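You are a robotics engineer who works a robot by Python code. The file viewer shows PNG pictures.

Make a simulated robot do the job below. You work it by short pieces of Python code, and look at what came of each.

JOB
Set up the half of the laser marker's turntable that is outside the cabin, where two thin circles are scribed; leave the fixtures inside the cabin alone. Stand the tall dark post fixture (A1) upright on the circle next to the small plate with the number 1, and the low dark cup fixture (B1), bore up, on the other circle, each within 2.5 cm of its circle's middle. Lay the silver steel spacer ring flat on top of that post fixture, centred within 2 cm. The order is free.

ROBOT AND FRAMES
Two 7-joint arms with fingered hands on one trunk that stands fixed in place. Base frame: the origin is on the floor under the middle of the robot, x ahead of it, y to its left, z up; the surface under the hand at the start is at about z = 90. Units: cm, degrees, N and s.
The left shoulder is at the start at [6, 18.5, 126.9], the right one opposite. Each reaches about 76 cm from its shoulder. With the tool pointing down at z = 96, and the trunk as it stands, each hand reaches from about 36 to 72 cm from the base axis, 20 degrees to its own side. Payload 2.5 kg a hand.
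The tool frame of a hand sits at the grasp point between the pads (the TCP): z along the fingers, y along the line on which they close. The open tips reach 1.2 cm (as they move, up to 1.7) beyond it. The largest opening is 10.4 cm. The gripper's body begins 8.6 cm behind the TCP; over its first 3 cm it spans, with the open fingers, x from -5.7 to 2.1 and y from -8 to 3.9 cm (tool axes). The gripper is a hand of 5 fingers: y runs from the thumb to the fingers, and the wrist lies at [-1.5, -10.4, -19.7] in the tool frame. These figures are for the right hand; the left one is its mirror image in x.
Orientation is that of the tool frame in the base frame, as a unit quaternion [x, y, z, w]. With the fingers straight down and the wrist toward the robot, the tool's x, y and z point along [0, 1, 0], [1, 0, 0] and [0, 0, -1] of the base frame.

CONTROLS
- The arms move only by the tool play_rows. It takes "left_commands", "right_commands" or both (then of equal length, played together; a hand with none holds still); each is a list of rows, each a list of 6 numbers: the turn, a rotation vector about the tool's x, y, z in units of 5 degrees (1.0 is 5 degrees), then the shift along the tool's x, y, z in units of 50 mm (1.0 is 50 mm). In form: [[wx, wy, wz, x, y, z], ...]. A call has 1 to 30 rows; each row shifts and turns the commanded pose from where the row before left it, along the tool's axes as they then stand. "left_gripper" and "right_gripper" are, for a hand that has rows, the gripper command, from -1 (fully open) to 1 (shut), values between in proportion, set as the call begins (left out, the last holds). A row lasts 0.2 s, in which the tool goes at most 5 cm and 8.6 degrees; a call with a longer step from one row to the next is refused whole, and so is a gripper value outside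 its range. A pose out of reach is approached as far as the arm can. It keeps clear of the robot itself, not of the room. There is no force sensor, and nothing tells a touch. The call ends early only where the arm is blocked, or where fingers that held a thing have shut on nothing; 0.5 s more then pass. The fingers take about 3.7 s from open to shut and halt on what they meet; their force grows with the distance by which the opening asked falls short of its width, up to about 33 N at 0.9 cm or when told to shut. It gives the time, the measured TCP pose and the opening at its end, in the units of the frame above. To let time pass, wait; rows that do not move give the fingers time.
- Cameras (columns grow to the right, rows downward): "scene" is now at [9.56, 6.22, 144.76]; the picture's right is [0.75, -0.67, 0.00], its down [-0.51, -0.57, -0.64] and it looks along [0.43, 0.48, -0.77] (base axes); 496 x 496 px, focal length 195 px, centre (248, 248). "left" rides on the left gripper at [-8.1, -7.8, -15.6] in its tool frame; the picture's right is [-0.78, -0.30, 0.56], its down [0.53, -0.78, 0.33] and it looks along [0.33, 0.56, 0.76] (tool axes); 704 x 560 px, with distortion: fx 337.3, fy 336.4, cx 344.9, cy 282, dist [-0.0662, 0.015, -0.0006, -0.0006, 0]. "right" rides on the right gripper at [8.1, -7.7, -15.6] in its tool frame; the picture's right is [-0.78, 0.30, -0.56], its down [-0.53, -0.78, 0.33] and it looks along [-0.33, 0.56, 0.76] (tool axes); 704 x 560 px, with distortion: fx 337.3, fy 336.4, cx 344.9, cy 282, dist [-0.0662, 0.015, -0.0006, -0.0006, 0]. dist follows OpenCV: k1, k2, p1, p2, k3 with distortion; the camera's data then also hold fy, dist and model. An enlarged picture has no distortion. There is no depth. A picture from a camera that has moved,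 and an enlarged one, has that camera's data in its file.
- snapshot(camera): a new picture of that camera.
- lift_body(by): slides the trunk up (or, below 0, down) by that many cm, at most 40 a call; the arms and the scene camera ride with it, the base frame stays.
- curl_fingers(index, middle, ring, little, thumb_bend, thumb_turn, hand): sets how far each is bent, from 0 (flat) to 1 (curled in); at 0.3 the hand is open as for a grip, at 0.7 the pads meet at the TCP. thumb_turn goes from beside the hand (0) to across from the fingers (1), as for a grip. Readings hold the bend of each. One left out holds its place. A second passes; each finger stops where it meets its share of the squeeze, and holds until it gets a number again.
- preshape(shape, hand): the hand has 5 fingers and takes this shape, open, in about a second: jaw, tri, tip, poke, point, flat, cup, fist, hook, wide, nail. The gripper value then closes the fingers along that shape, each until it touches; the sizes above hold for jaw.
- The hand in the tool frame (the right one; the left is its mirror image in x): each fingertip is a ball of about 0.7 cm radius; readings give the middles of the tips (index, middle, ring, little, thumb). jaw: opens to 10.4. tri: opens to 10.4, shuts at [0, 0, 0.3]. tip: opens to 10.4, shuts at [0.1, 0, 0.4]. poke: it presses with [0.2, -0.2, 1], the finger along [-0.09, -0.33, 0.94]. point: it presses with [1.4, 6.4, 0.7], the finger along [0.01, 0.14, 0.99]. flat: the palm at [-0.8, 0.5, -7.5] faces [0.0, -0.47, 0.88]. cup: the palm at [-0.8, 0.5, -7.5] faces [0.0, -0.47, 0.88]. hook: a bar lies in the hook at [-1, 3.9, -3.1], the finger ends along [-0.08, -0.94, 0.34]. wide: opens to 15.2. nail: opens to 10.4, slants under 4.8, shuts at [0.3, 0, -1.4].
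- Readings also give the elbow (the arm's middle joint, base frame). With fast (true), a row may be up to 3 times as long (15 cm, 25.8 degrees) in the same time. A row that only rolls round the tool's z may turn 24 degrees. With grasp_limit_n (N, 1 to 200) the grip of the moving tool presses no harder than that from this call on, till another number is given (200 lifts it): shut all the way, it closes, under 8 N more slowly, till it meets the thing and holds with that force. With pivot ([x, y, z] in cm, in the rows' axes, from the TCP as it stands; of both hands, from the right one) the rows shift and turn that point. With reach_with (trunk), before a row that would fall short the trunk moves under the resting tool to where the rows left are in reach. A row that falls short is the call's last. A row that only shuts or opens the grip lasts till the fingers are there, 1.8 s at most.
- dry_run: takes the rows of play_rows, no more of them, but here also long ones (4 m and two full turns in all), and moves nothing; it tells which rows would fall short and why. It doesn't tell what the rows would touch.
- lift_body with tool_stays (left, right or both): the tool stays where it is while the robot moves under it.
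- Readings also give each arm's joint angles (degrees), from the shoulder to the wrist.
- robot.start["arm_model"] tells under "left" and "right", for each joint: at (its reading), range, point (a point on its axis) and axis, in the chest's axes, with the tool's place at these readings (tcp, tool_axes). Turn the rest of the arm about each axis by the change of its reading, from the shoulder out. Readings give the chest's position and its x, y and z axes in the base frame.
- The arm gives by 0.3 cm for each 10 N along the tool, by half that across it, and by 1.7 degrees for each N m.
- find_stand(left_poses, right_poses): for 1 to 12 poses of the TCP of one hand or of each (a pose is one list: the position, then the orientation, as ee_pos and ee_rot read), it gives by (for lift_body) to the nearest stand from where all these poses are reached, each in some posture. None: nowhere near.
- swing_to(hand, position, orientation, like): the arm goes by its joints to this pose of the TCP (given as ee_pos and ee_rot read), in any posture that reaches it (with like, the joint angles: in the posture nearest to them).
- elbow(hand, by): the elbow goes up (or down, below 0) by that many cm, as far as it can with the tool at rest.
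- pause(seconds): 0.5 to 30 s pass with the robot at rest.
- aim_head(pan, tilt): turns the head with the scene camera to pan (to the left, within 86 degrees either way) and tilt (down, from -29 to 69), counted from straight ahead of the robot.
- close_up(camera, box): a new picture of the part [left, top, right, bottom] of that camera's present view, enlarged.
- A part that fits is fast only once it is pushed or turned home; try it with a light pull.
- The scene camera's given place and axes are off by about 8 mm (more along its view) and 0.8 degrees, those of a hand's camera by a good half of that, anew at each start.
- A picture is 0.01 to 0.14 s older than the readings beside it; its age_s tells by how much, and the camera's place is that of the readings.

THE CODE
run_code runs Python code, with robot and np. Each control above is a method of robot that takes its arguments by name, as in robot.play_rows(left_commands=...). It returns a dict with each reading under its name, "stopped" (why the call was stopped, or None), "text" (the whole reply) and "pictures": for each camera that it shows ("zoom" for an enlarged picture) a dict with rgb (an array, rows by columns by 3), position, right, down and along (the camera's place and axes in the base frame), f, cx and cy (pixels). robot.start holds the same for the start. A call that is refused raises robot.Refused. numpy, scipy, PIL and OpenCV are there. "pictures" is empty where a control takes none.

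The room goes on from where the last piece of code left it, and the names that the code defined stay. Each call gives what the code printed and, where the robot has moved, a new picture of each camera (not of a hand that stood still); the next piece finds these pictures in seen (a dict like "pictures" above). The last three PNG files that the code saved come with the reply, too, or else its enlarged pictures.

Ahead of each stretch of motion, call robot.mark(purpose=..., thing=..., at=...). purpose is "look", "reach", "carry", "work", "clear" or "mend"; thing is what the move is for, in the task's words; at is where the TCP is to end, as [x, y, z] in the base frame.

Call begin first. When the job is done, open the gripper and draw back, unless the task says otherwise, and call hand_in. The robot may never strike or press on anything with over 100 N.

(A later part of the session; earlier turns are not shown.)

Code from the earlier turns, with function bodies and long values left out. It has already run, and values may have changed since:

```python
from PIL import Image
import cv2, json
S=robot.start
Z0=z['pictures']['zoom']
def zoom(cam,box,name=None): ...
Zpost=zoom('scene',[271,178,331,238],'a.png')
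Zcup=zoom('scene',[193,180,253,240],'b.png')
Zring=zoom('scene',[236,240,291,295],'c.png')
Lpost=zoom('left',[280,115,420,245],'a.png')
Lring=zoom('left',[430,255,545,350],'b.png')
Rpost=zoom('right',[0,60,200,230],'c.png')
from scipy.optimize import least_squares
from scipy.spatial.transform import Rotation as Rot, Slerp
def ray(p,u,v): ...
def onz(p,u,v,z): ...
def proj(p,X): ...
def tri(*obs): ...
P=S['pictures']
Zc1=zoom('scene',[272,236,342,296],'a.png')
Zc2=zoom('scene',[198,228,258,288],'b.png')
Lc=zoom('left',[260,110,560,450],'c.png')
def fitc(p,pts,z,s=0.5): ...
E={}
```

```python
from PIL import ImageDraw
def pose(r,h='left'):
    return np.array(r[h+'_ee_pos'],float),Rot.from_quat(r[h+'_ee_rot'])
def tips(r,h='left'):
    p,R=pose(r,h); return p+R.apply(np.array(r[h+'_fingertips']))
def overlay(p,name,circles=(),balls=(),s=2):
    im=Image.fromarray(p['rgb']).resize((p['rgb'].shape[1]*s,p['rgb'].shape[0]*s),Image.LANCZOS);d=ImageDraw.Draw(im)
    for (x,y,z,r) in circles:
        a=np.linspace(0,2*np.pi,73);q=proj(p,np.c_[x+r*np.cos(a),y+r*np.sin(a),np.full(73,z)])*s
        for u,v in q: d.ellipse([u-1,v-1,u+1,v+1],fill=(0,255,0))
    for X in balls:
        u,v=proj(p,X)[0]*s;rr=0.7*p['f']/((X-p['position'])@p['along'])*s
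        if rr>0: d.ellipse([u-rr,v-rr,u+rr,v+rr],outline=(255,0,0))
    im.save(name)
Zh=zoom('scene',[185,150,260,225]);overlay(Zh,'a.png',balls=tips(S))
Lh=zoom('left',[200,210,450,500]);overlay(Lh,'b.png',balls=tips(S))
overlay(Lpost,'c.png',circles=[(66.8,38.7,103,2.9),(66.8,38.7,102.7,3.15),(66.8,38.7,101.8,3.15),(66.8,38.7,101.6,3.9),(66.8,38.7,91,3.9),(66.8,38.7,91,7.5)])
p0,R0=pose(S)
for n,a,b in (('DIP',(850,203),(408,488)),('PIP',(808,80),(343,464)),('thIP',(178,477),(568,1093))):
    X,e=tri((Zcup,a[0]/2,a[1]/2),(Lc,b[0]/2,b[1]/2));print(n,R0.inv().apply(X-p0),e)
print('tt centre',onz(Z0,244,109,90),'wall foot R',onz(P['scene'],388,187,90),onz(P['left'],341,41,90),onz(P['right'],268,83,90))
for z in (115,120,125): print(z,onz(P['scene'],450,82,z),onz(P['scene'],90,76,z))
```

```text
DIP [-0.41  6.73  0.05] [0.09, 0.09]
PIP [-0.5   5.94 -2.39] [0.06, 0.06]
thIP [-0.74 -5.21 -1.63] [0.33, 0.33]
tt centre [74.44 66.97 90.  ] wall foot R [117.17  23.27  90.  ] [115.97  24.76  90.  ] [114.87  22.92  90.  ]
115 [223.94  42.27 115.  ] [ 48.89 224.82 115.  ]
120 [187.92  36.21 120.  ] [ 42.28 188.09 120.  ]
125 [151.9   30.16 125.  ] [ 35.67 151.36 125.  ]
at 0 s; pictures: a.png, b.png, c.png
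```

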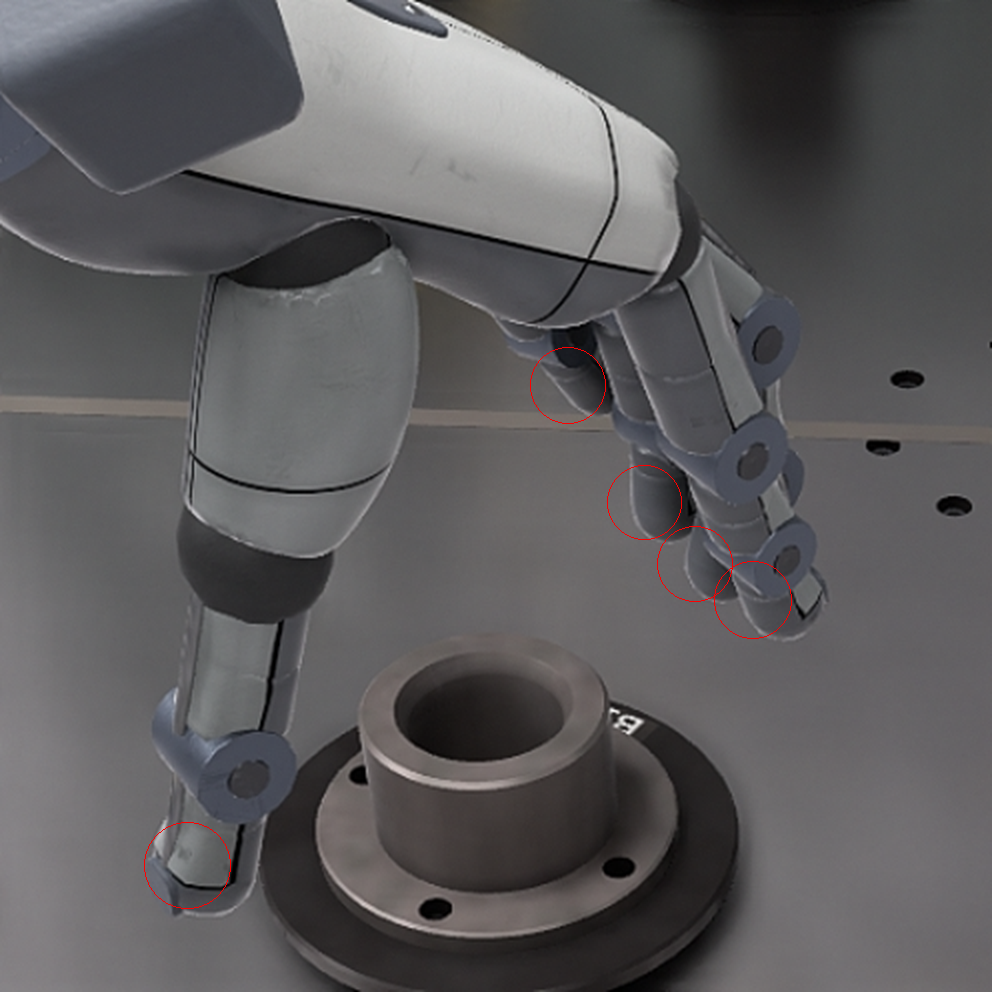

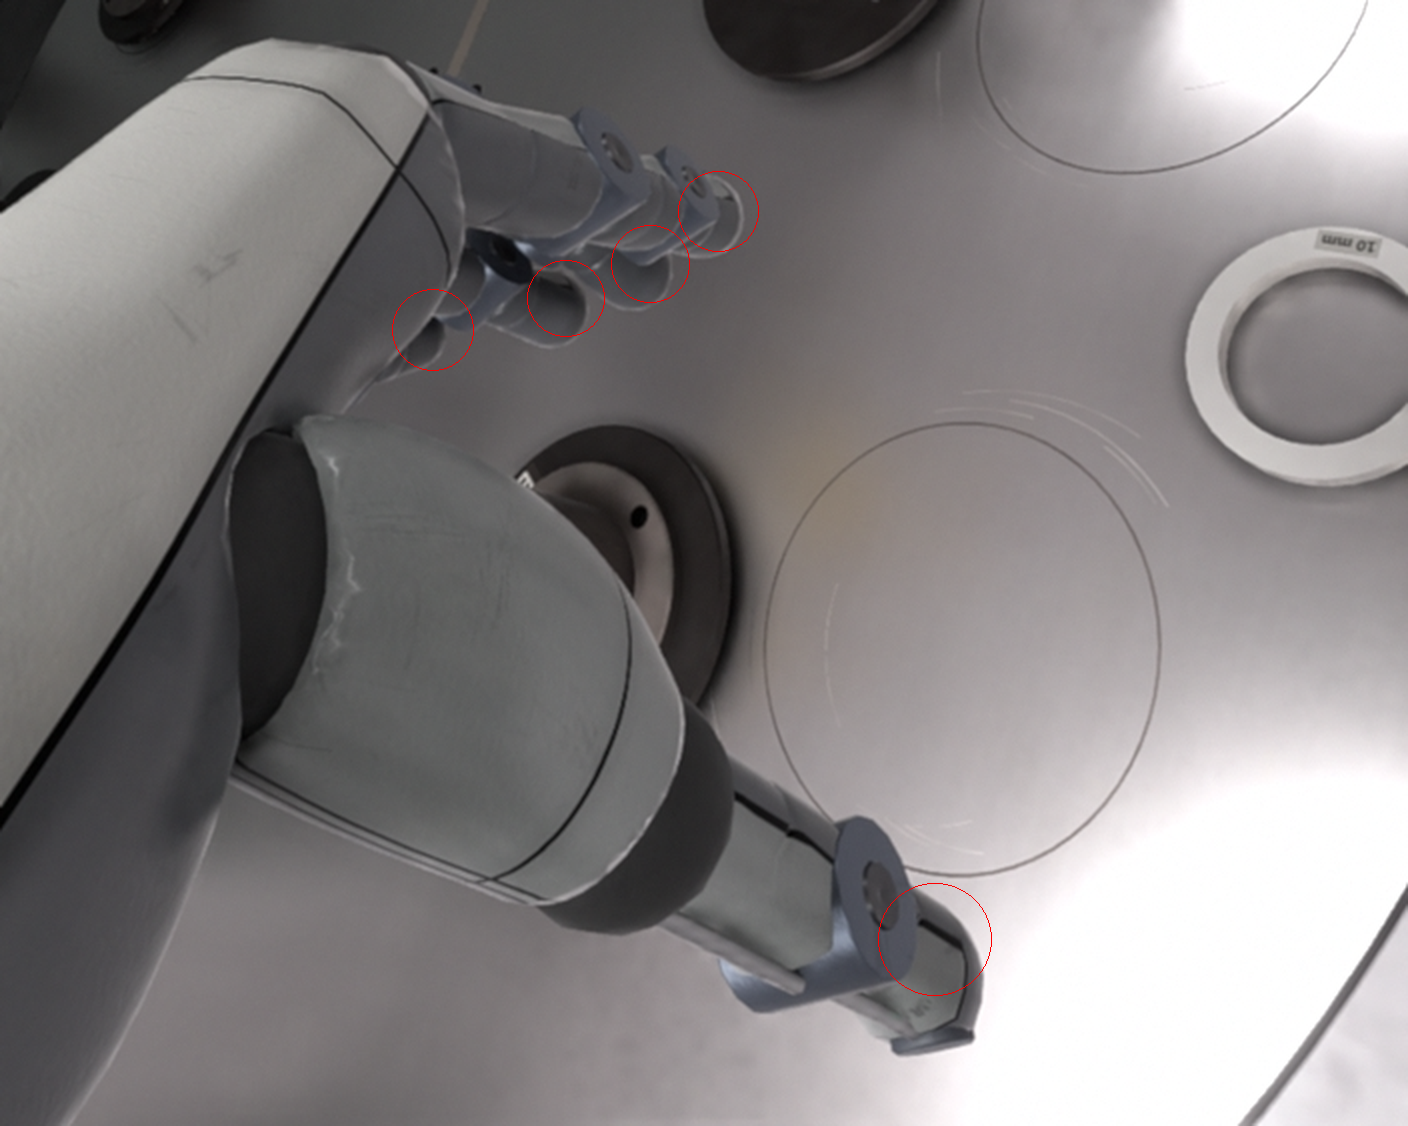

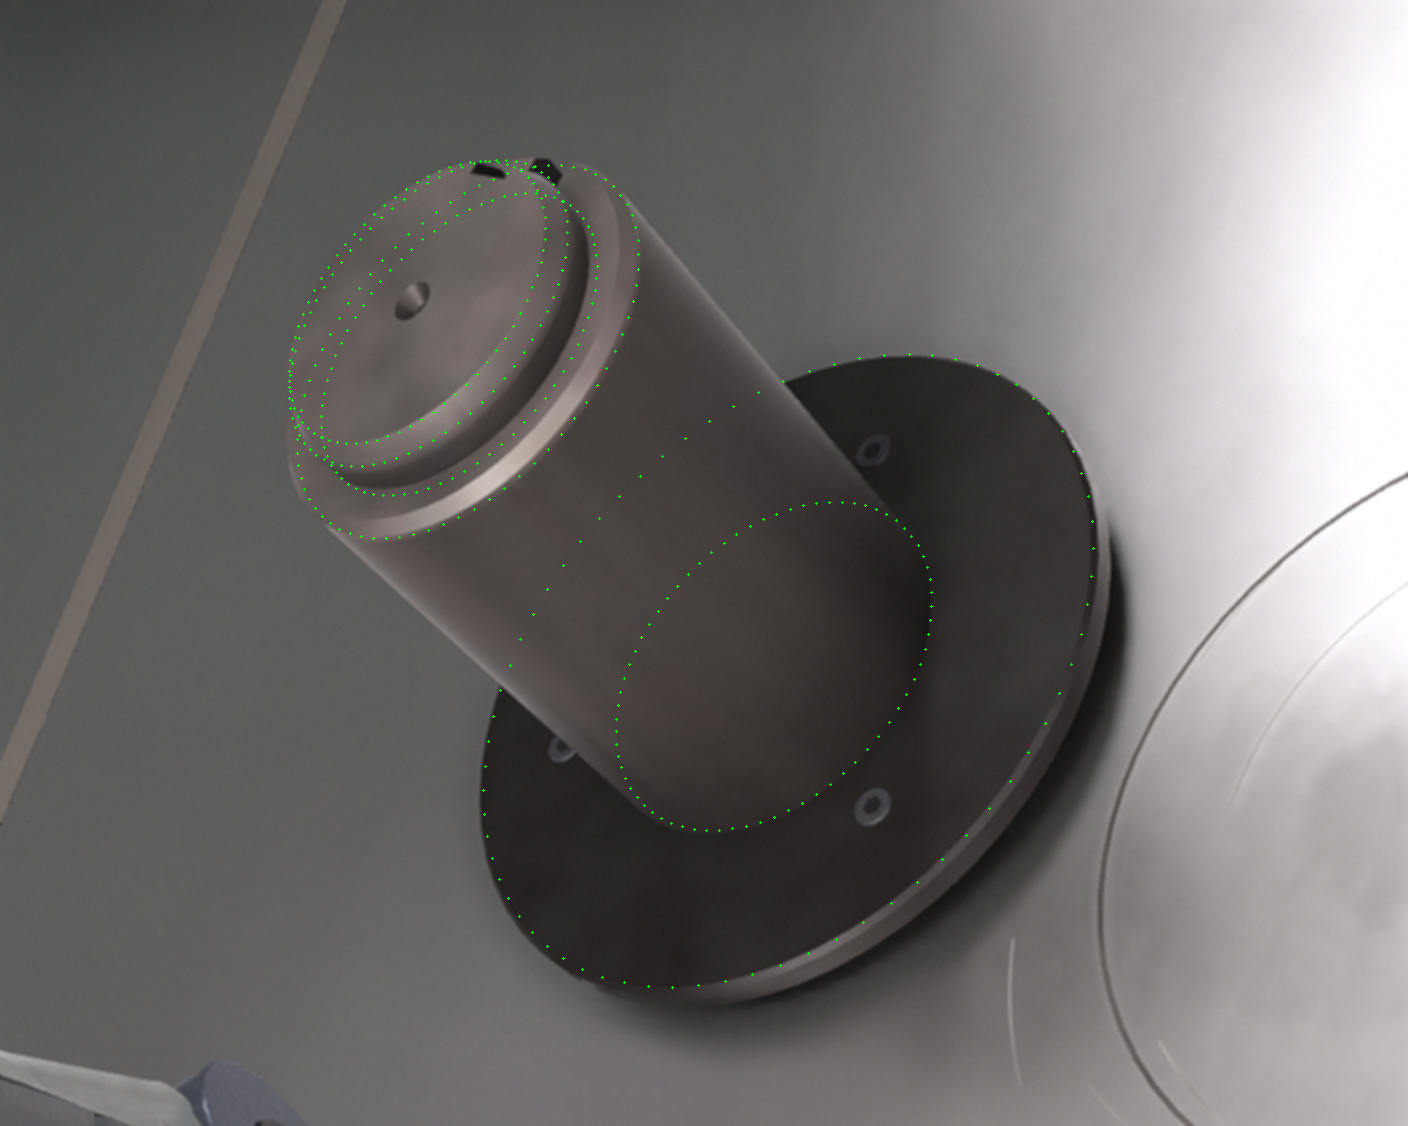

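```python
def Rtool(phi,t=0,lean=0):
    a=np.radians(phi);y=np.array([np.cos(a),np.sin(a),0]);z=np.array([0,0,-1.]);x=np.cross(y,z)
    R=Rot.from_matrix(np.c_[x,y,z])
    return R*Rot.from_rotvec([0,-np.radians(t),0])*Rot.from_rotvec([-np.radians(lean),0,0])
def rows_from(poses,p,R):
    rows=[]
    for q,Q in poses:
        rows.append(list(np.degrees((R.inv()*Q).as_rotvec())/5)+list(R.inv().apply(q-p)/5));p,R=np.array(q,float),Q
    return [[float(v) for v in r] for r in rows]
def bez(pts,n=200):
    pts=np.array(pts,float);t=np.linspace(0,1,n)[:,None,None];Q=np.repeat(pts[None],n,0)
    while Q.shape[1]>1: Q=Q[:,:-1]*(1-t)+Q[:,1:]*t
    return Q[:,0]
def path(p,R,ctrl,Q,n,rot_span=(0,1)):
    C=bez([p]+list(ctrl));s=np.r_[0,np.cumsum(np.linalg.norm(np.diff(C,axis=0),axis=1))]+np.linspace(0,1e-6,len(C))
    u=np.arange(1,n+1)/n;e=0.35*u+0.65*(3*u**2-2*u**3)
    sl=Slerp([0,1],Rot.concatenate([R,Q]))
    return [(np.array([np.interp(k*s[-1],s,C[:,i]) for i in range(3)]),sl(float(np.clip((k-rot_span[0])/(rot_span[1]-rot_span[0]),0,1)))) for k in e]
CMD=list(pose(S))
def show(r):
    p,R=pose(r);print('t',r['time'],'stopped',r['stopped'],'pos',p,'err',p-CMD[0],'rot err',np.degrees((CMD[1].inv()*R).as_rotvec()),'open',r['left_opening'])
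    print(' joints',r['left_joint angles'],'elbow',r['left_elbow'],'chest',r['chest position']);print(' bend',r['left_bend'],'tips',r['left_fingertips'])
def go(poses,dry=False,**kw):
    global last
    rows=rows_from(poses,*CMD);A=np.array(rows)
    print('rows',len(rows),'max step',np.linalg.norm(A[:,3:],axis=1).max()*5,np.linalg.norm(A[:,:3],axis=1).max()*5)
    if dry: print(robot.dry_run(left_commands=rows)['text']);return
    last=robot.play_rows(left_commands=rows,**kw);CMD[0],CMD[1]=np.array(poses[-1][0],float),poses[-1][1];show(last)
    if last['stopped']: print(last['text'])
    return last
cup=np.array([43.8,61.2]);post=np.array([66.7,38.3]);ring=np.array([37.2,30.3]);c1=np.array([53.5,27.8]);c2=np.array([35.1,46.5])
def at(xy,z): return np.array([xy[0],xy[1],z],float)
print(Rtool(65,30).as_matrix(), Rtool(65,30).apply([1.5,-10.4,-19.7]))
for Rp,zz in ((Rtool(25),99.7),(Rtool(50,15),99.7),(Rtool(55,20),99.7),(Rtool(25,0,8),99.7)):
    plan=[(at(cup,101),Rtool(50)),(at(cup,94),Rtool(50)),(at(c2,96),Rtool(50)),(at(c2,94),Rtool(50)),(at(c2,104),Rtool(50)),(at(post,107),Rp),(at(post,zz),Rp),(at(c1,zz),Rp),(at(c1,108),Rp),(at(ring,100),Rtool(30)),(at(ring,91.2),Rtool(30)),(at(c1,106),Rtool(30))]
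    go(plan,dry=True)
```

```text
[[-0.78  0.42  0.45]
 [ 0.37  0.91 -0.21]
 [-0.5   0.   -0.87]] [-14.5   -4.71  16.31]
rows 12 max step 32.78414250823102 50.000000000000014
left hand would fall short: row 6, 7 (row 6: the arm is stretched; short by 0.5 cm and 0.0 degrees; another posture of the arm reaches the last pose; with reach_with the robot looks for a place from which the rows are in reach)
left fingertips at the last pose, as now bent (base frame): [[58.9, 30.1, 105.7], [58.2, 31.6, 105.6], [57.4, 33.1, 106.0], [56.4, 34.3, 107.9], [48.5, 24.7, 105.8]]
rows 12 max step 32.78414250823102 50.000000000000014
every row is in reach
left fingertips at the last pose, as now bent (base frame): [[58.9, 30.1, 105.7], [58.2, 31.6, 105.6], [57.4, 33.1, 106.0], [56.4, 34.3, 107.9], [48.5, 24.7, 105.8]]
rows 12 max step 32.78414250823102 50.000000000000014
every row is in reach
left fingertips at the last pose, as now bent (base frame): [[58.9, 30.1, 105.7], [58.2, 31.6, 105.6], [57.4, 33.1, 106.0], [56.4, 34.3, 107.9], [48.5, 24.7, 105.8]]
rows 12 max step 32.78414250823102 50.000000000000014
every row is in reach
left fingertips at the last pose, as now bent (base frame): [[58.9, 30.1, 105.7], [58.2, 31.6, 105.6], [57.4, 33.1, 106.0], [56.4, 34.3, 107.9], [48.5, 24.7, 105.8]]
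at 0 s; pictures: scene
```

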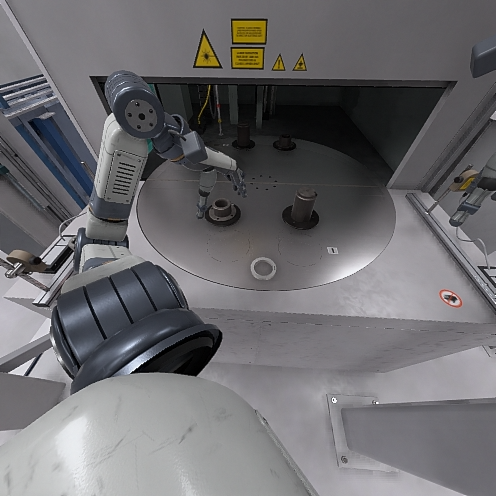

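```python
Rc=Rtool(50)
g=at(cup,94.1)-Rc.apply([0.4,0,0])
robot.mark(purpose='reach',thing='low dark cup fixture (B1)',at=[round(float(v),1) for v in g])
pre=g+[0,0,6]
r1=go(path(*CMD,[pre+[-2,-3,10],pre],Rc,11))
print(r1['pictures'].keys())
L1=robot.snapshot(camera='left')['pictures']['left']
L1cup=zoom('left',[200,200,480,440]);overlay(L1cup,'a.png',circles=[(*cup,96,3.7),(*cup,92,5.65),(*cup,91,7.5)])
Z1=zoom('scene',[185,165,265,245]);overlay(Z1,'b.png',balls=tips(r1))
```

```text
rows 11 max step 4.023479640127045 6.010518407212624
t 2.7 stopped None pos [ 44.29  60.9  100.06] err [ 0.18 -0.04 -0.04] rot err [-0.22  0.08  0.24] open 10.36
 joints [-55.0, 110.3, 17.0, 63.7, 88.8, -32.2, 51.3] elbow [15.13, 43.49, 131.18] chest [0.04, 0.01, 126.95]
 bend [0.3, 0.3, 0.3, 0.3, 0.3, 0.97] tips [[-0.61, 5.83, 0.31], [1.08, 5.86, 0.42], [2.76, 6.04, 0.01], [4.27, 5.59, -1.91], [-0.04, -5.9, 0.24]]
dict_keys([])
at 3 s; pictures: scene, left, a.png, b.png
```

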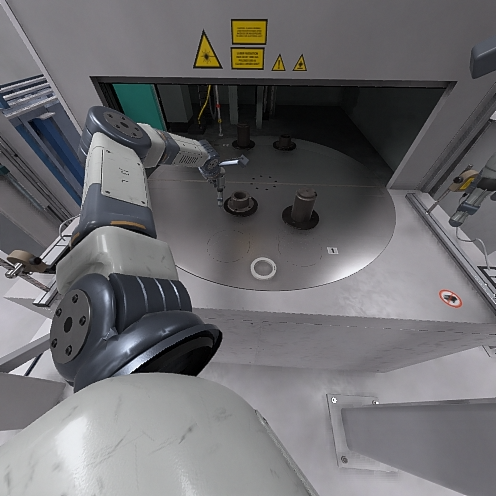

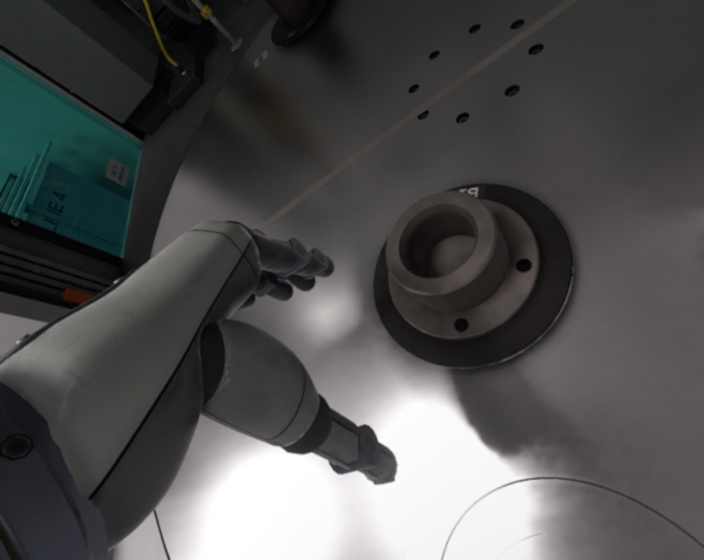

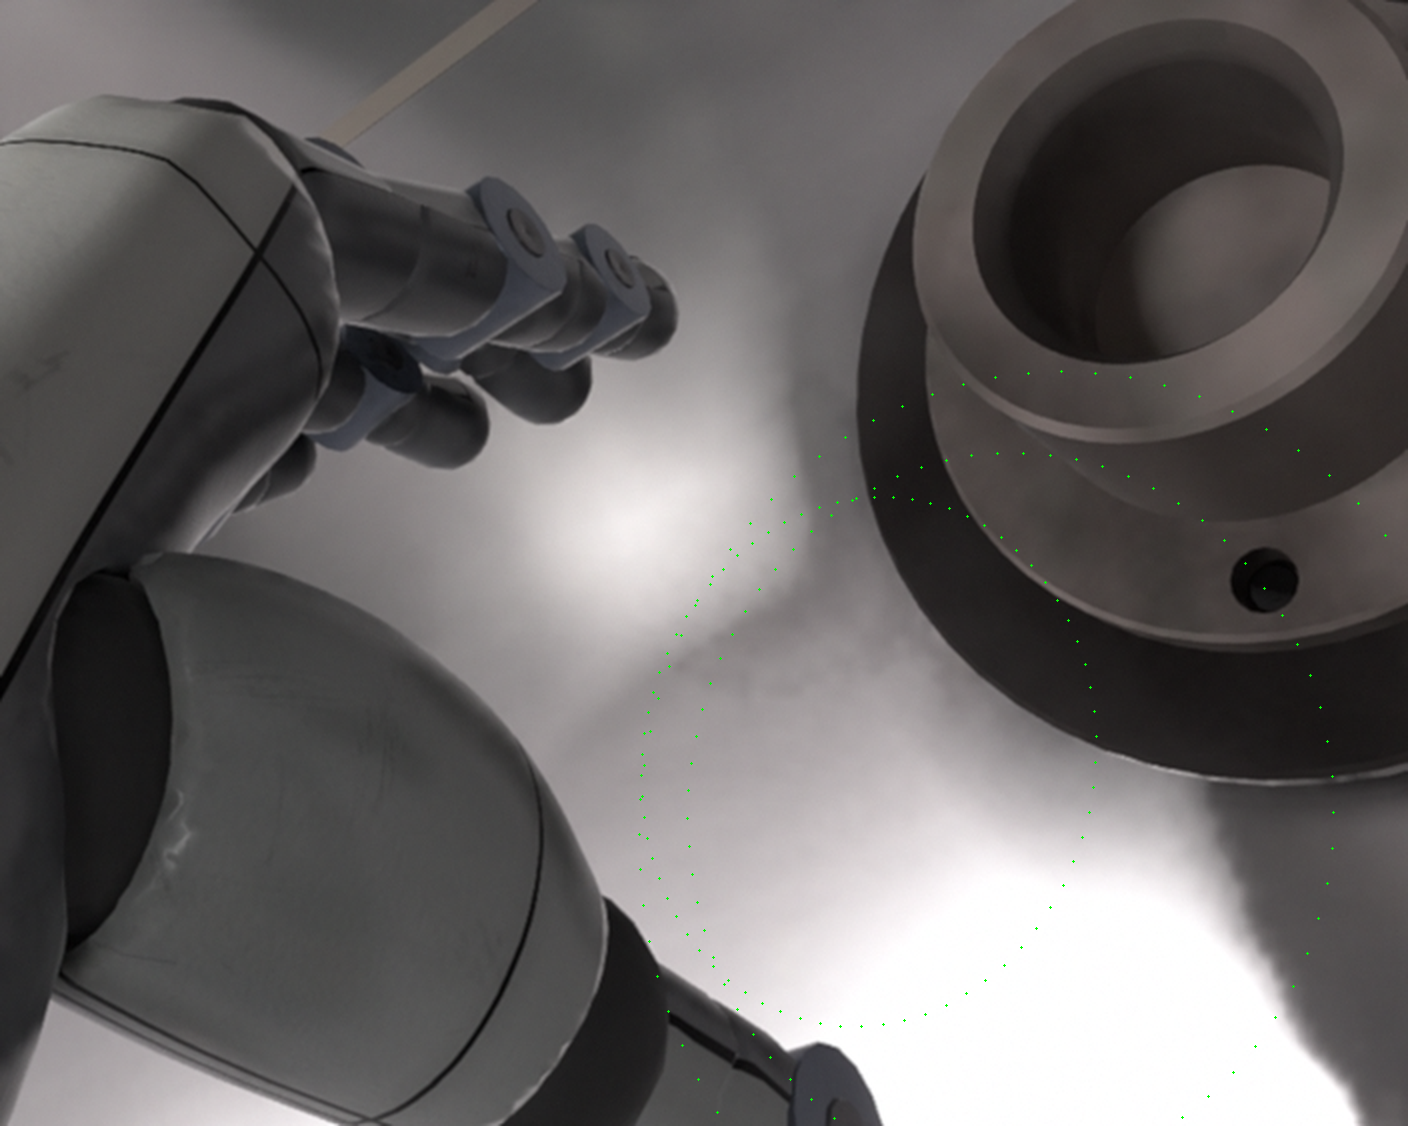

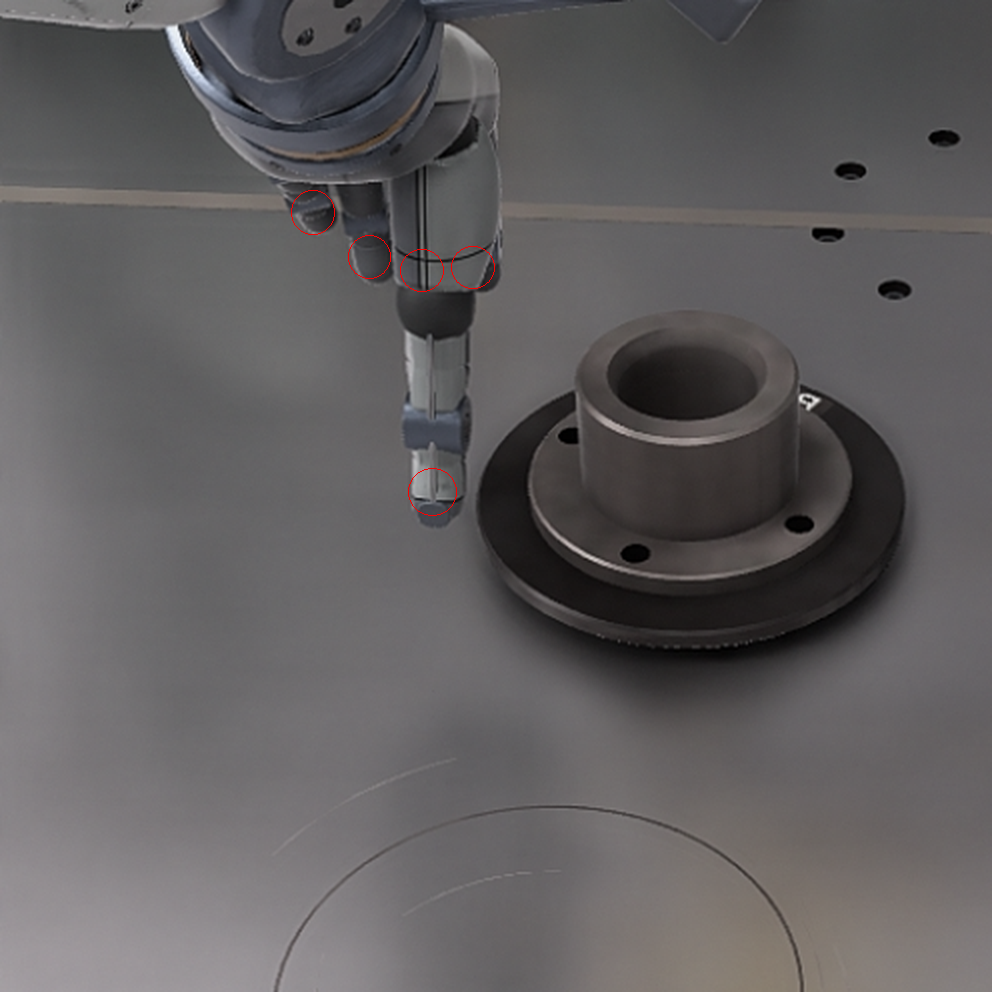

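```python
L1cup=zoom('left',[360,170,590,380],'a.png')
Z1all=zoom('scene',[180,160,350,300],'b.png')
L1b=zoom('left',[395,5,560,135],'c.png')
print('top scene',[fitc(Z1,[(577,375),(610,330),(690,310),(770,332),(799,378),(765,422),(690,437),(610,418)],z) for z in (95.5,96,96.5)])
print('base scene',fitc(Z1,[(477,500),(520,420),(850,410),(905,497),(860,585),(695,630),(530,585)],91))
print('base left',fitc(L1,[(373,287),(385,242),(490,183),(550,210),(573,265),(545,332),(460,366),(400,345)],91,1))
print('top left',[fitc(L1,[(385,250),(405,210),(455,191),(495,228),(478,272),(430,294),(395,280)],z,1) for z in (95.5,96,96.5)])
```

```text
top scene [array([53.88, 60.57,  3.71,  0.08]), array([53.43, 60.02,  3.67,  0.08]), array([52.98, 59.47,  3.64,  0.08])]
base scene [53.44 60.07  7.53  0.12]
base left [52.85 60.21  7.65  0.04]
top left [array([53.04, 60.55,  3.89,  0.01]), array([52.85, 60.27,  3.79,  0.01]), array([52.66, 60.  ,  3.69,  0.01])]
at 3 s; pictures: a.png, b.png, c.png
```

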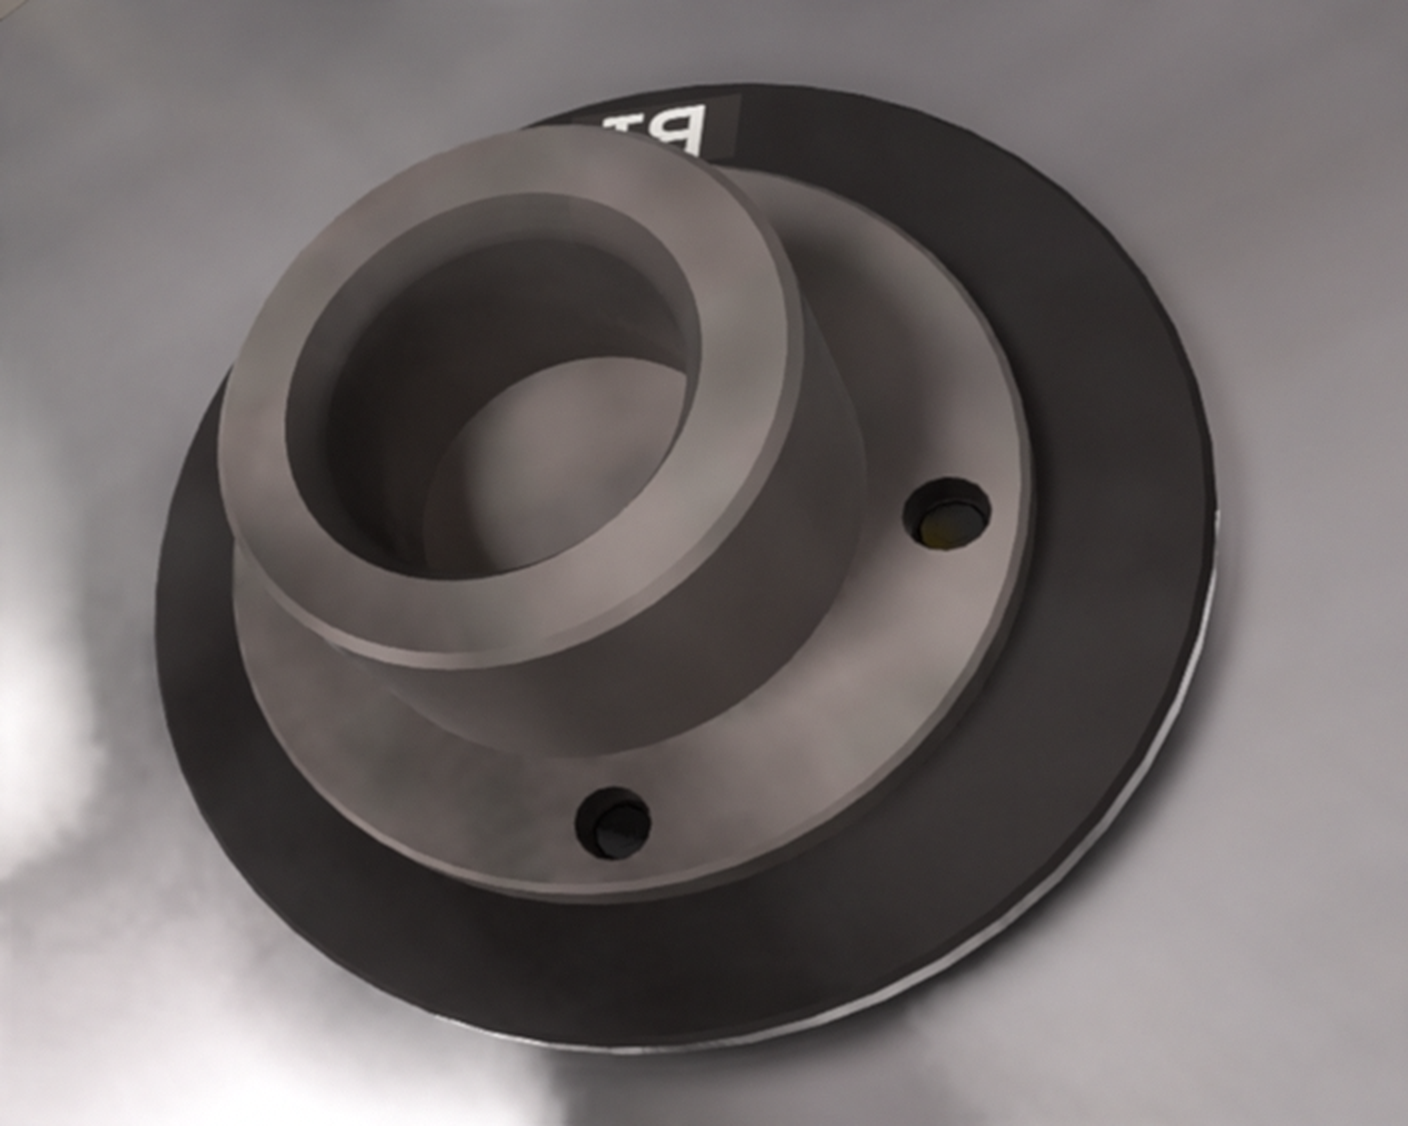

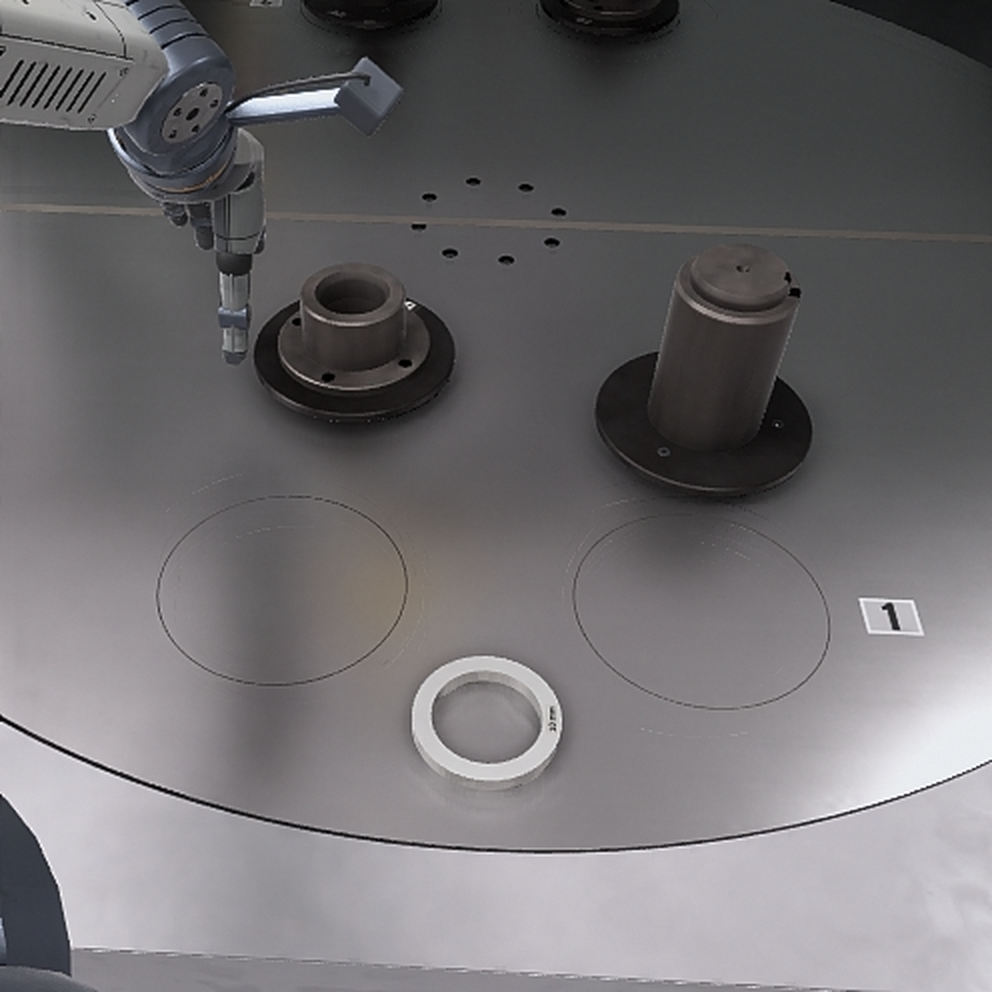

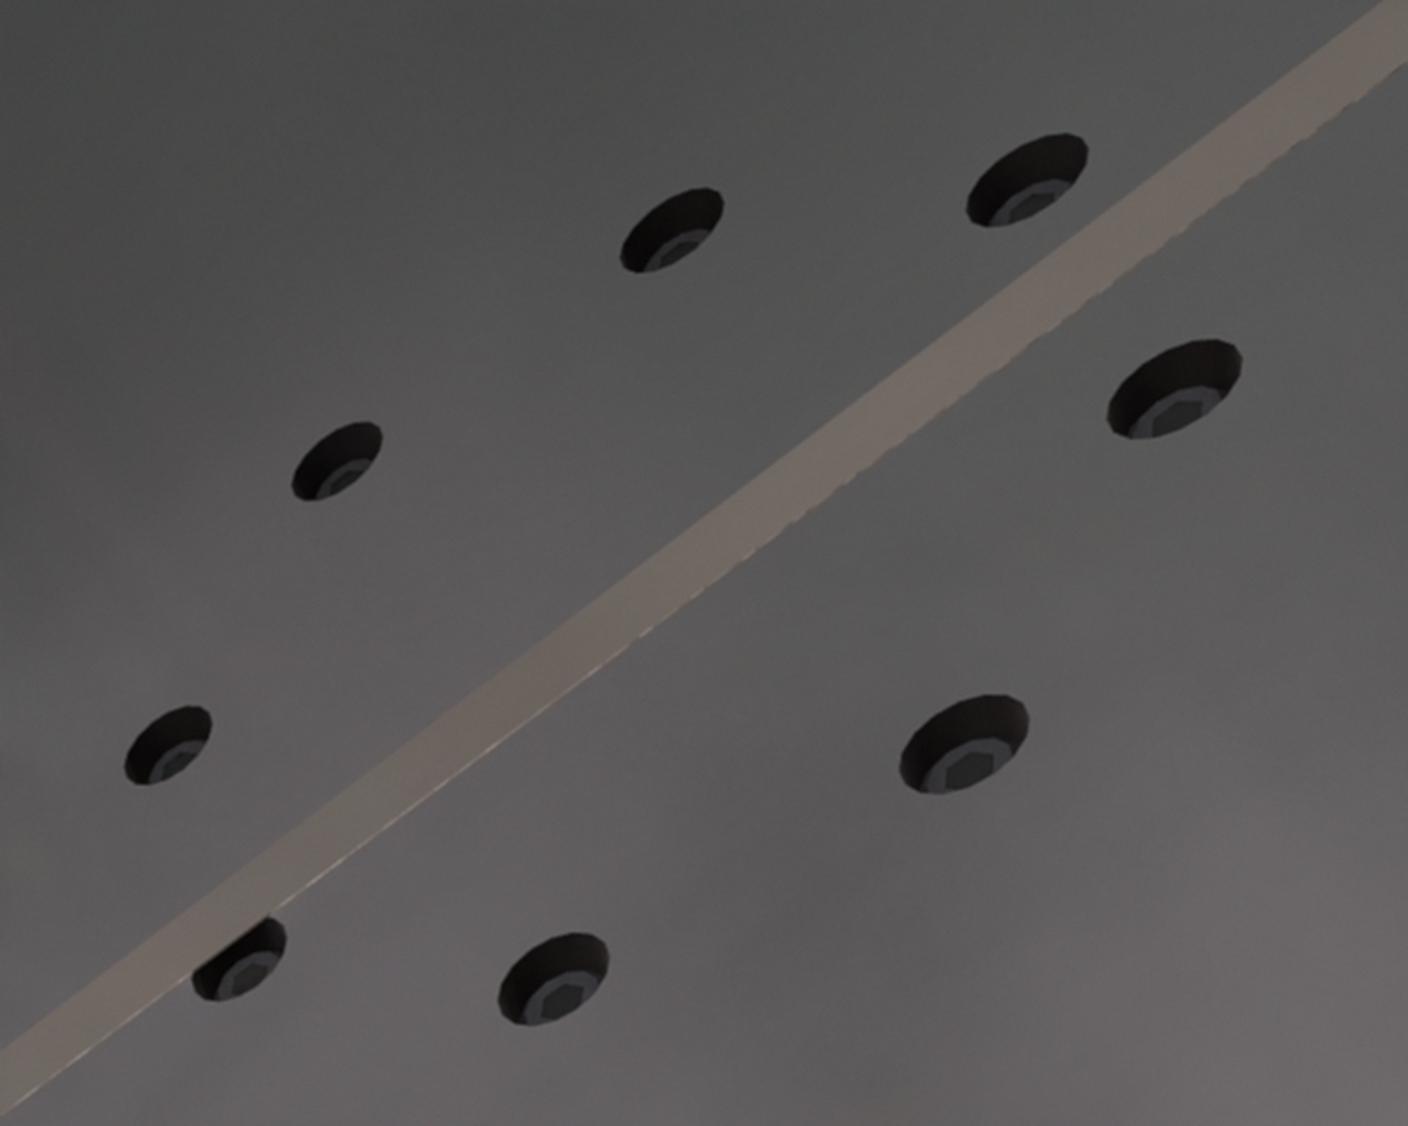

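```python
CAL={k:np.zeros(6) for k in ('scene','left','right')}
def cam_of(p):
    return 'scene' if np.hypot(*p['position'][:2])<16 else ('right' if np.linalg.norm(p['position'][:2]-P['right']['position'][:2])<1 else 'left')
def cal(p,c=None):
    c=CAL[cam_of(p)] if c is None else c
    M=np.c_[p['right'],p['down'],p['along']];M2=M@Rot.from_rotvec(np.radians(c[3:])).as_matrix()
    q=dict(p);q['position']=p['position']+M@c[:3];q['right'],q['down'],q['along']=M2.T;return q
CIRC=[] # (centre name, z name, r name, pic, pts)
def addc(cn,zn,rn,p,pts,s=.5): CIRC.append((cn,zn,rn,p,np.array(pts,float)*s))
for k,cn,zn,rn in (('c1','c1','h0','rc'),('c2','c2','h0','rc'),('ringO','ring','hr','ro'),('ringI','ring','hr','ri'),('pbase','post','hb','rb'),('pfoot','post','hb','rp'),('ptop','post','hp','rt')):
    for p,pts,s in E[k]: addc(cn,zn,rn,p,pts,s)
addc('cup','hb','rb',L1cup,[(157,620),(185,450),(560,115),(750,85),(950,125),(1120,262),(1205,500),(1140,750),(950,945),(620,1043),(380,988),(215,820)])
addc('cup','hb','rb',Z1,[(478,500),(520,420),(850,410),(904,497),(860,585),(695,630),(530,585)])
addc('cup','hc','rci',L1cup,[(286,420),(350,275),(540,192),(660,235),(702,350),(640,490),(450,579),(330,530)])
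addc('cup','hc','rci',Z1,[(607,375),(690,328),(767,375),(688,420)])
addc('c2','h0','rc',L1,[(443,555),(470,505),(540,476),(610,493),(680,538)],1)
PTS=[] # (name, on table?, pic,u,v)
bl=[(168,745),(337,461),(672,230),(1027,180),(1174,388),(964,744),(553,979)];bs=[(429.5,197),(473,181),(526,187.5),(558.5,212),(552,242.5),(506,260),(450,253.5)]
for i,(a,b) in enumerate(zip(bl,bs)): PTS+= [(f'b{i}',L1b,a[0]/2,a[1]/2),(f'b{i}',Z1all,b[0]/2,b[1]/2)]
PTS+=[('bplate',Zc1,861/2,277/2),('bplate',Lc,881/2,111/2),('bplate',P['right'],121.5,277.5),
 ('sR',Zpost,701/2,654/2),('sR',Lpost,873/2,450/2),('sR',Rpost,444/2,732/2),('sF',Zpost,375/2,731/2),('sF',Lpost,873/2,806/2),
 ('n',Zpost,718/2,247/2),('n',Lpost,505/2,178/2),('n',Rpost,134/2,300/2),('lab',Zring,697/2,507/2),('lab',Lring,768/2,224/2)]
T0=tips(S);T1=tips(r1)
KNOWN=[(T0[0],Zh,783/2,603/2),(T0[2],Zh,662/2,508/2),(T0[4],Zh,205/2,873/2),(T0[0],Lh,705/2,217/2),(T0[2],Lh,553/2,311/2),(T0[4],Lh,925/2,975/2),(T1[2],Z1,373/2,262/2),(T1[4],Z1,437/2,500/2)]
V={'z0':[90],'hr':[1],'hb':[1],'hp':[13],'hc':[6],'rc':[7.85],'ro':[4.2],'ri':[3.16],'rb':[7.5],'rp':[3.9],'rt':[2.9],'rci':[2.7],'c1':c1,'c2':c2,'ring':ring,'post':post,'cup':[53,60.1]}
def BA():
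    for k in CAL: V[k]=CAL[k]
    for n in {a[0] for a in PTS}:
        if n not in V: V[n]=tri(*[a[1:] for a in PTS if a[0]==n])[0]
    keys=list(V);idx=np.cumsum([0]+[len(V[k]) for k in keys])
    un=lambda x:{k:x[idx[i]:idx[i+1]] for i,k in enumerate(keys)}
    def res(x):
        v=un(x);v['h0']=[0];r=[v['scene']/[.5,.5,.8,.5,.5,.5],v['left']/[.3,.3,.45,.3,.3,.3],v['right']/[.3,.3,.45,.3,.3,.3],(v['z0']-90)/.5,(v['hr']-1)/.1]
        for cn,zn,rn,p,pts in CIRC:
            q=cal(p,v[cam_of(p)]);X=np.array([onz(q,a,b,v['z0'][0]+v[zn][0]) for a,b in pts])
            r.append((np.linalg.norm(X[:,:2]-v[cn],axis=1)-v[rn][0])/.15)
        for n,p,a,b in PTS:
            o,d=ray(cal(p,v[cam_of(p)]),a,b);r.append(np.cross(v[n]-o,d)/.1)
            if n[0]=='b': r.append([(v[n][2]-v['z0'][0])/.05])
        for X,p,a,b in KNOWN:
            o,d=ray(cal(p,v[cam_of(p)]),a,b);r.append(np.cross(X-o,d)/.25)
        return np.concatenate(r)
    s=least_squares(res,np.concatenate([np.array(V[k],float) for k in keys]));v=un(s.x);sd=un(np.sqrt(np.diag(np.linalg.pinv(s.jac.T@s.jac))))
    V.update(v)
    for k in CAL: CAL[k]=v[k]
    print('rms',np.sqrt(np.mean(s.fun**2)))
    for k in keys:
        if len(v[k])!=3: print(k,v[k],'+-',sd[k])
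BA()
cup=V['cup'].copy()
for Q in (Rtool(50),Rtool(50,0,5),Rtool(52,6,5),Rtool(52,6,7)):
    go([(at(cup,100),Q),(at(cup,94.4),Q)],dry=True)
```

```text
rms 0.342190935726899
z0 [90.19] +- [0.17]
hr [1.] +- [0.09]
hb [1.3] +- [0.11]
hp [13.08] +- [0.11]
hc [6.2] +- [0.12]
rc [7.77] +- [0.03]
ro [4.18] +- [0.04]
ri [3.13] +- [0.04]
rb [7.39] +- [0.04]
rp [3.92] +- [0.05]
rt [2.83] +- [0.04]
rci [2.65] +- [0.05]
c1 [53.52 27.9 ] +- [0.18 0.15]
c2 [35.35 46.43] +- [0.1  0.11]
ring [37.36 30.4 ] +- [0.14 0.12]
post [66.39 38.12] +- [0.22 0.17]
cup [53.03 60.01] +- [0.13 0.15]
scene [-0.58 -0.13  0.78  0.17  0.15  0.09] +- [0.19 0.17 0.23 0.12 0.15 0.17]
left [ 0.15 -0.19  0.28  0.24  0.22  0.04] +- [0.11 0.12 0.17 0.15 0.14 0.18]
right [ 0.05 -0.16 -0.18  0.13 -0.03 -0.06] +- [0.25 0.22 0.27 0.25 0.24 0.23]
rows 2 max step 8.977571900582372 1.90833280887811e-14
left hand would fall short: row 1, 2 (row 1: joint 1 at its end (1 is at the shoulder); short by 4.5 cm and 0.0 degrees; the last pose is in reach with the trunk moved by -5.0 cm; with reach_with the robot looks for a place from which the rows are in reach)
left fingertips at the last pose, as now bent (base frame): [[57.4, 64.0, 94.0], [56.1, 65.1, 93.9], [54.9, 66.3, 94.3], [53.5, 67.0, 96.2], [49.4, 55.4, 94.1]]
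rows 2 max step 8.977571900582372 5.0
left hand would fall short: row 1, 2 (row 1: joint 1 at its end (1 is at the shoulder); short by 3.5 cm and 2.0 degrees; another posture of the arm reaches the last pose; with reach_with the robot looks for a place from which the rows are in reach)
left fingertips at the last pose, as now bent (base frame): [[57.4, 64.0, 94.5], [56.1, 65.1, 94.5], [54.9, 66.3, 94.9], [53.4, 66.9, 96.7], [49.4, 55.4, 93.6]]
rows 2 max step 8.977571900582372 8.125155826920583
left hand would fall short: row 1, 2 (row 1: joint 1 at its end (1 is at the shoulder); short by 3.2 cm and 3.0 degrees; another posture of the arm reaches the last pose; with reach_with the robot looks for a place from which the rows are in reach)
left fingertips at the last pose, as now bent (base frame): [[57.2, 64.1, 94.6], [55.9, 65.2, 94.3], [54.6, 66.4, 94.6], [53.0, 67.0, 96.3], [49.6, 55.2, 93.6]]
rows 2 max step 8.977571900582372 9.50855725974078
left hand would fall short: row 1, 2 (row 1: joint 1 at its end (1 is at the shoulder); short by 2.8 cm and 3.0 degrees; another posture of the arm reaches the last pose; with reach_with the robot looks for a place from which the rows are in reach)
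left fingertips at the last pose, as now bent (base frame): [[57.2, 64.1, 94.8], [55.9, 65.3, 94.5], [54.6, 66.4, 94.8], [52.9, 67.0, 96.5], [49.6, 55.3, 93.4]]
at 3 s; pictures: scene
```

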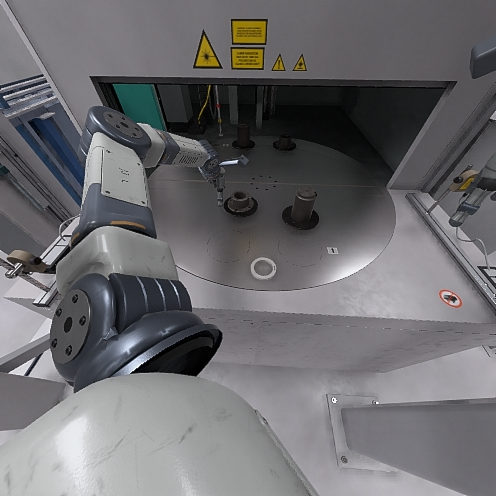

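```python
AM=S['arm_model']['left'];q0=np.array(AM['at']);RNG=np.array(AM['range']);PT=np.array(AM['point']);AX=np.array(AM['axis']);AX/=np.linalg.norm(AX,axis=1)[:,None]
def fk(q,chest=np.array([0,0,126.92])):
    R=np.eye(3);t=np.zeros(3);js=[]
    for i in range(7):
        js.append(R@PT[i]+t+chest)
        Ri=Rot.from_rotvec(AX[i]*np.radians(q[i]-q0[i])).as_matrix();t=t+R@(PT[i]-Ri@PT[i]);R=R@Ri
    return R@np.array(AM['tcp'])+t+chest,Rot.from_matrix(R@np.array(AM['tool_axes']).T),np.array(js)
qn=np.array(r1['left_joint angles']);print(fk(qn)[0],fk(qn)[2][3],np.degrees((fk(qn)[1].inv()*pose(r1)[1]).magnitude()))
def ik(p,R,seed,fix=None):
    def f(q):
        a,b,_=fk(q);r=[a-p,np.degrees((b.inv()*R).as_rotvec())*.3,(q-seed)*1e-3]
        if fix: r.append([(q[fix[0]]-fix[1])*.1])
        return np.concatenate(r)
    s=least_squares(f,np.clip(seed,RNG[:,0]+1,RNG[:,1]-1),bounds=(RNG[:,0],RNG[:,1]));return s.x,np.linalg.norm(s.fun[:6])
Rc=Rtool(50,5,6)
g=at(cup,94.7)-Rc.apply([0.4,0,0]);pre=g+[-1,-1,7.5]
for j3 in (40,60,80,100,120,140):
    q,e=ik(pre,Rc,np.array([50,50,j3,35,80,-10,50.]),(2,j3));qg,eg=ik(g,Rc,q)
    tr=np.array([fk(qn+(q-qn)*s)[0] for s in np.linspace(0,1,9)])
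    print(j3,q,round(e,2),'elbow',fk(q)[2][3],'grasp',qg,round(eg,2));print(tr.T)
```

```text
[44.26 60.88 99.95] [ 15.21  43.63 131.04] 0.09930990865419051
40 [ 52.63  27.48  39.99  54.11 -13.69 -65.85   1.03] 0.0 elbow [ 25.5   32.1  113.95] grasp [ 52.97  30.89  40.34  33.51 -13.88 -47.7    3.74] 0.0
[[ 44.26  42.5   39.74  37.21  36.08  37.14  40.62  46.03  52.34]
 [ 60.88  66.42  70.78  73.56  74.48  73.36  70.21  65.21  58.75]
 [ 99.95 105.12 107.79 107.91 106.02 103.19 100.79 100.16 102.23]]
60 [ 62.52  19.84  59.99  54.12 -31.77 -61.08 -11.64] 0.0 elbow [ 28.48  29.29 116.35] grasp [ 59.29  26.4   61.72  33.52 -31.67 -44.83  -5.72] 0.0
[[ 44.26  43.51  40.72  37.31  34.99  35.24  38.73  44.95  52.34]
 [ 60.88  66.82  72.02  75.84  77.61  76.81  73.22  67.01  58.75]
 [ 99.95 106.92 111.31 112.42 110.41 106.46 102.5  100.6  102.23]]
80 [ 73.98  15.85  79.99  54.12 -49.13 -53.23 -22.55] 0.0 elbow [ 30.55  27.76 120.23] grasp [ 66.63  24.24  82.42  33.52 -49.4  -40.11 -13.88] 0.0
[[ 44.26  44.82  41.74  36.66  32.27  31.31  35.15  43.02  52.34]
 [ 60.88  67.14  73.3   78.36  81.2   80.8   76.66  68.99  58.75]
 [ 99.95 109.32 116.17 118.67 116.29 110.42 104.08 100.63 102.23]]
100 [ 85.95  15.85 100.01  54.09 113.47  43.1  148.96] 0.0 elbow [ 31.35  27.77 124.78] grasp [ 74.04  24.54 102.44  33.48 112.4   34.12 160.1 ] 0.0
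[[ 44.26  51.89  48.92  36.11  20.68  12.13  16.44  32.38  52.34]
 [ 60.88  62.6   67.76  75.09  82.04  85.6   83.33  74.16  58.75]
 [ 99.95 116.13 134.12 145.05 143.09 129.46 112.03 100.82 102.23]]
120 [ 97.41  19.84 120.    54.1   93.94  31.39 144.25] 0.0 elbow [ 30.74  29.29 129.13] grasp [ 80.74  26.99 121.79  33.49  92.67  27.51 157.24] 0.0
[[ 44.26  52.54  47.82  31.77  13.47   4.15  10.25  29.49  52.34]
 [ 60.88  62.49  67.63  74.98  81.99  85.65  83.49  74.36  58.75]
 [ 99.95 118.79 139.25 150.83 147.17 130.47 110.49  98.83 102.23]]
140 [107.3   27.46 139.99  54.11  65.58  19.3  149.32] 0.0 elbow [ 28.77  32.09 132.41] grasp [ 86.5   31.5  142.05  33.49  66.88  20.62 160.29] 0.0
[[ 44.26  53.16  46.33  26.62   5.35  -4.45   3.94  26.77  52.34]
 [ 60.88  62.4   67.43  74.61  81.42  84.96  82.86  73.99  58.75]
 [ 99.95 121.64 144.59 156.45 150.46 130.2  107.65  96.06 102.23]]
at 3 s; pictures: none, as the robot has not moved
```

```python
q,e=ik(pre,Rc,np.array([52,27,40,54,-13,-65,1.]),(2,42))
ft=np.array(r1['left_fingertips'])
zs=[];wd=[]
for s in np.linspace(0,1,41):
    a,b,_=fk(qn+(q-qn)*s);T=a+b.apply(ft);zs.append(T[:,2].min());wd.append(((np.array([74.4,67])-T[:,:2])@[.72,.695]).min())
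print(q,'lowest tip',min(zs),'wall gap',min(wd))
if min(zs)>98.5 and min(wd)>10:
    robot.mark(purpose='reach',thing='low dark cup fixture (B1)',at=[round(float(v),1) for v in g])
    r2=robot.swing_to(hand='left',position=[float(v) for v in pre],orientation=[float(v) for v in Rc.as_quat()],like=[float(v) for v in q])
    CMD[:]=[pre.copy(),Rc];show(r2);print(r2['text'][:400])
    L2=zoom('left',[260,210,540,440]);z0=V['z0'][0]
    overlay(cal(L2),'a.png',circles=[(*cup,z0+V['hc'][0],V['rci'][0]),(*cup,z0+V['hb'][0],V['rb'][0])],balls=tips(r2))
```

```text
[ 53.51  26.57  42.    54.11 -15.54 -65.54  -0.3 ] lowest tip 98.9123254458002 wall gap 15.67958711074441
t 7.3 stopped None pos [ 52.27  58.76 102.38] err [-0.07  0.01  0.15] rot err [ 0.09  0.2  -0.14] open 10.36
 joints [53.5, 26.7, 41.3, 53.9, -15.6, -65.6, 0.4] elbow [25.64, 31.96, 114.16] chest [0.04, -0.0, 126.92]
 bend [0.3, 0.3, 0.3, 0.3, 0.3, 0.97] tips [[-0.61, 5.83, 0.31], [1.08, 5.86, 0.42], [2.76, 6.04, 0.01], [4.27, 5.59, -1.91], [-0.04, -5.9, 0.24]]
time: 7.3
left_ee_pos: [52.27, 58.76, 102.38]
left_ee_rot: [0.338, 0.939, 0.034, 0.057]
left_opening: 10.36
left_shape: jaw
left_bend: [0.3, 0.3, 0.3, 0.3, 0.3, 0.97]
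left_fingertips: [[-0.61, 5.83, 0.31], [1.08, 5.86, 0.42], [2.76, 6.04, 0.01], [4.27, 5.59, -1.91], [-0.04, -5.9, 0.24]]
left_joint angles: [53.5, 26.7, 41.3, 53.9, -15.6, -65.6, 0.4]
left_elbow: [25.64, 31.96, 114.16]
right_ee_pos:
at 7 s; pictures: scene, left, a.png
```

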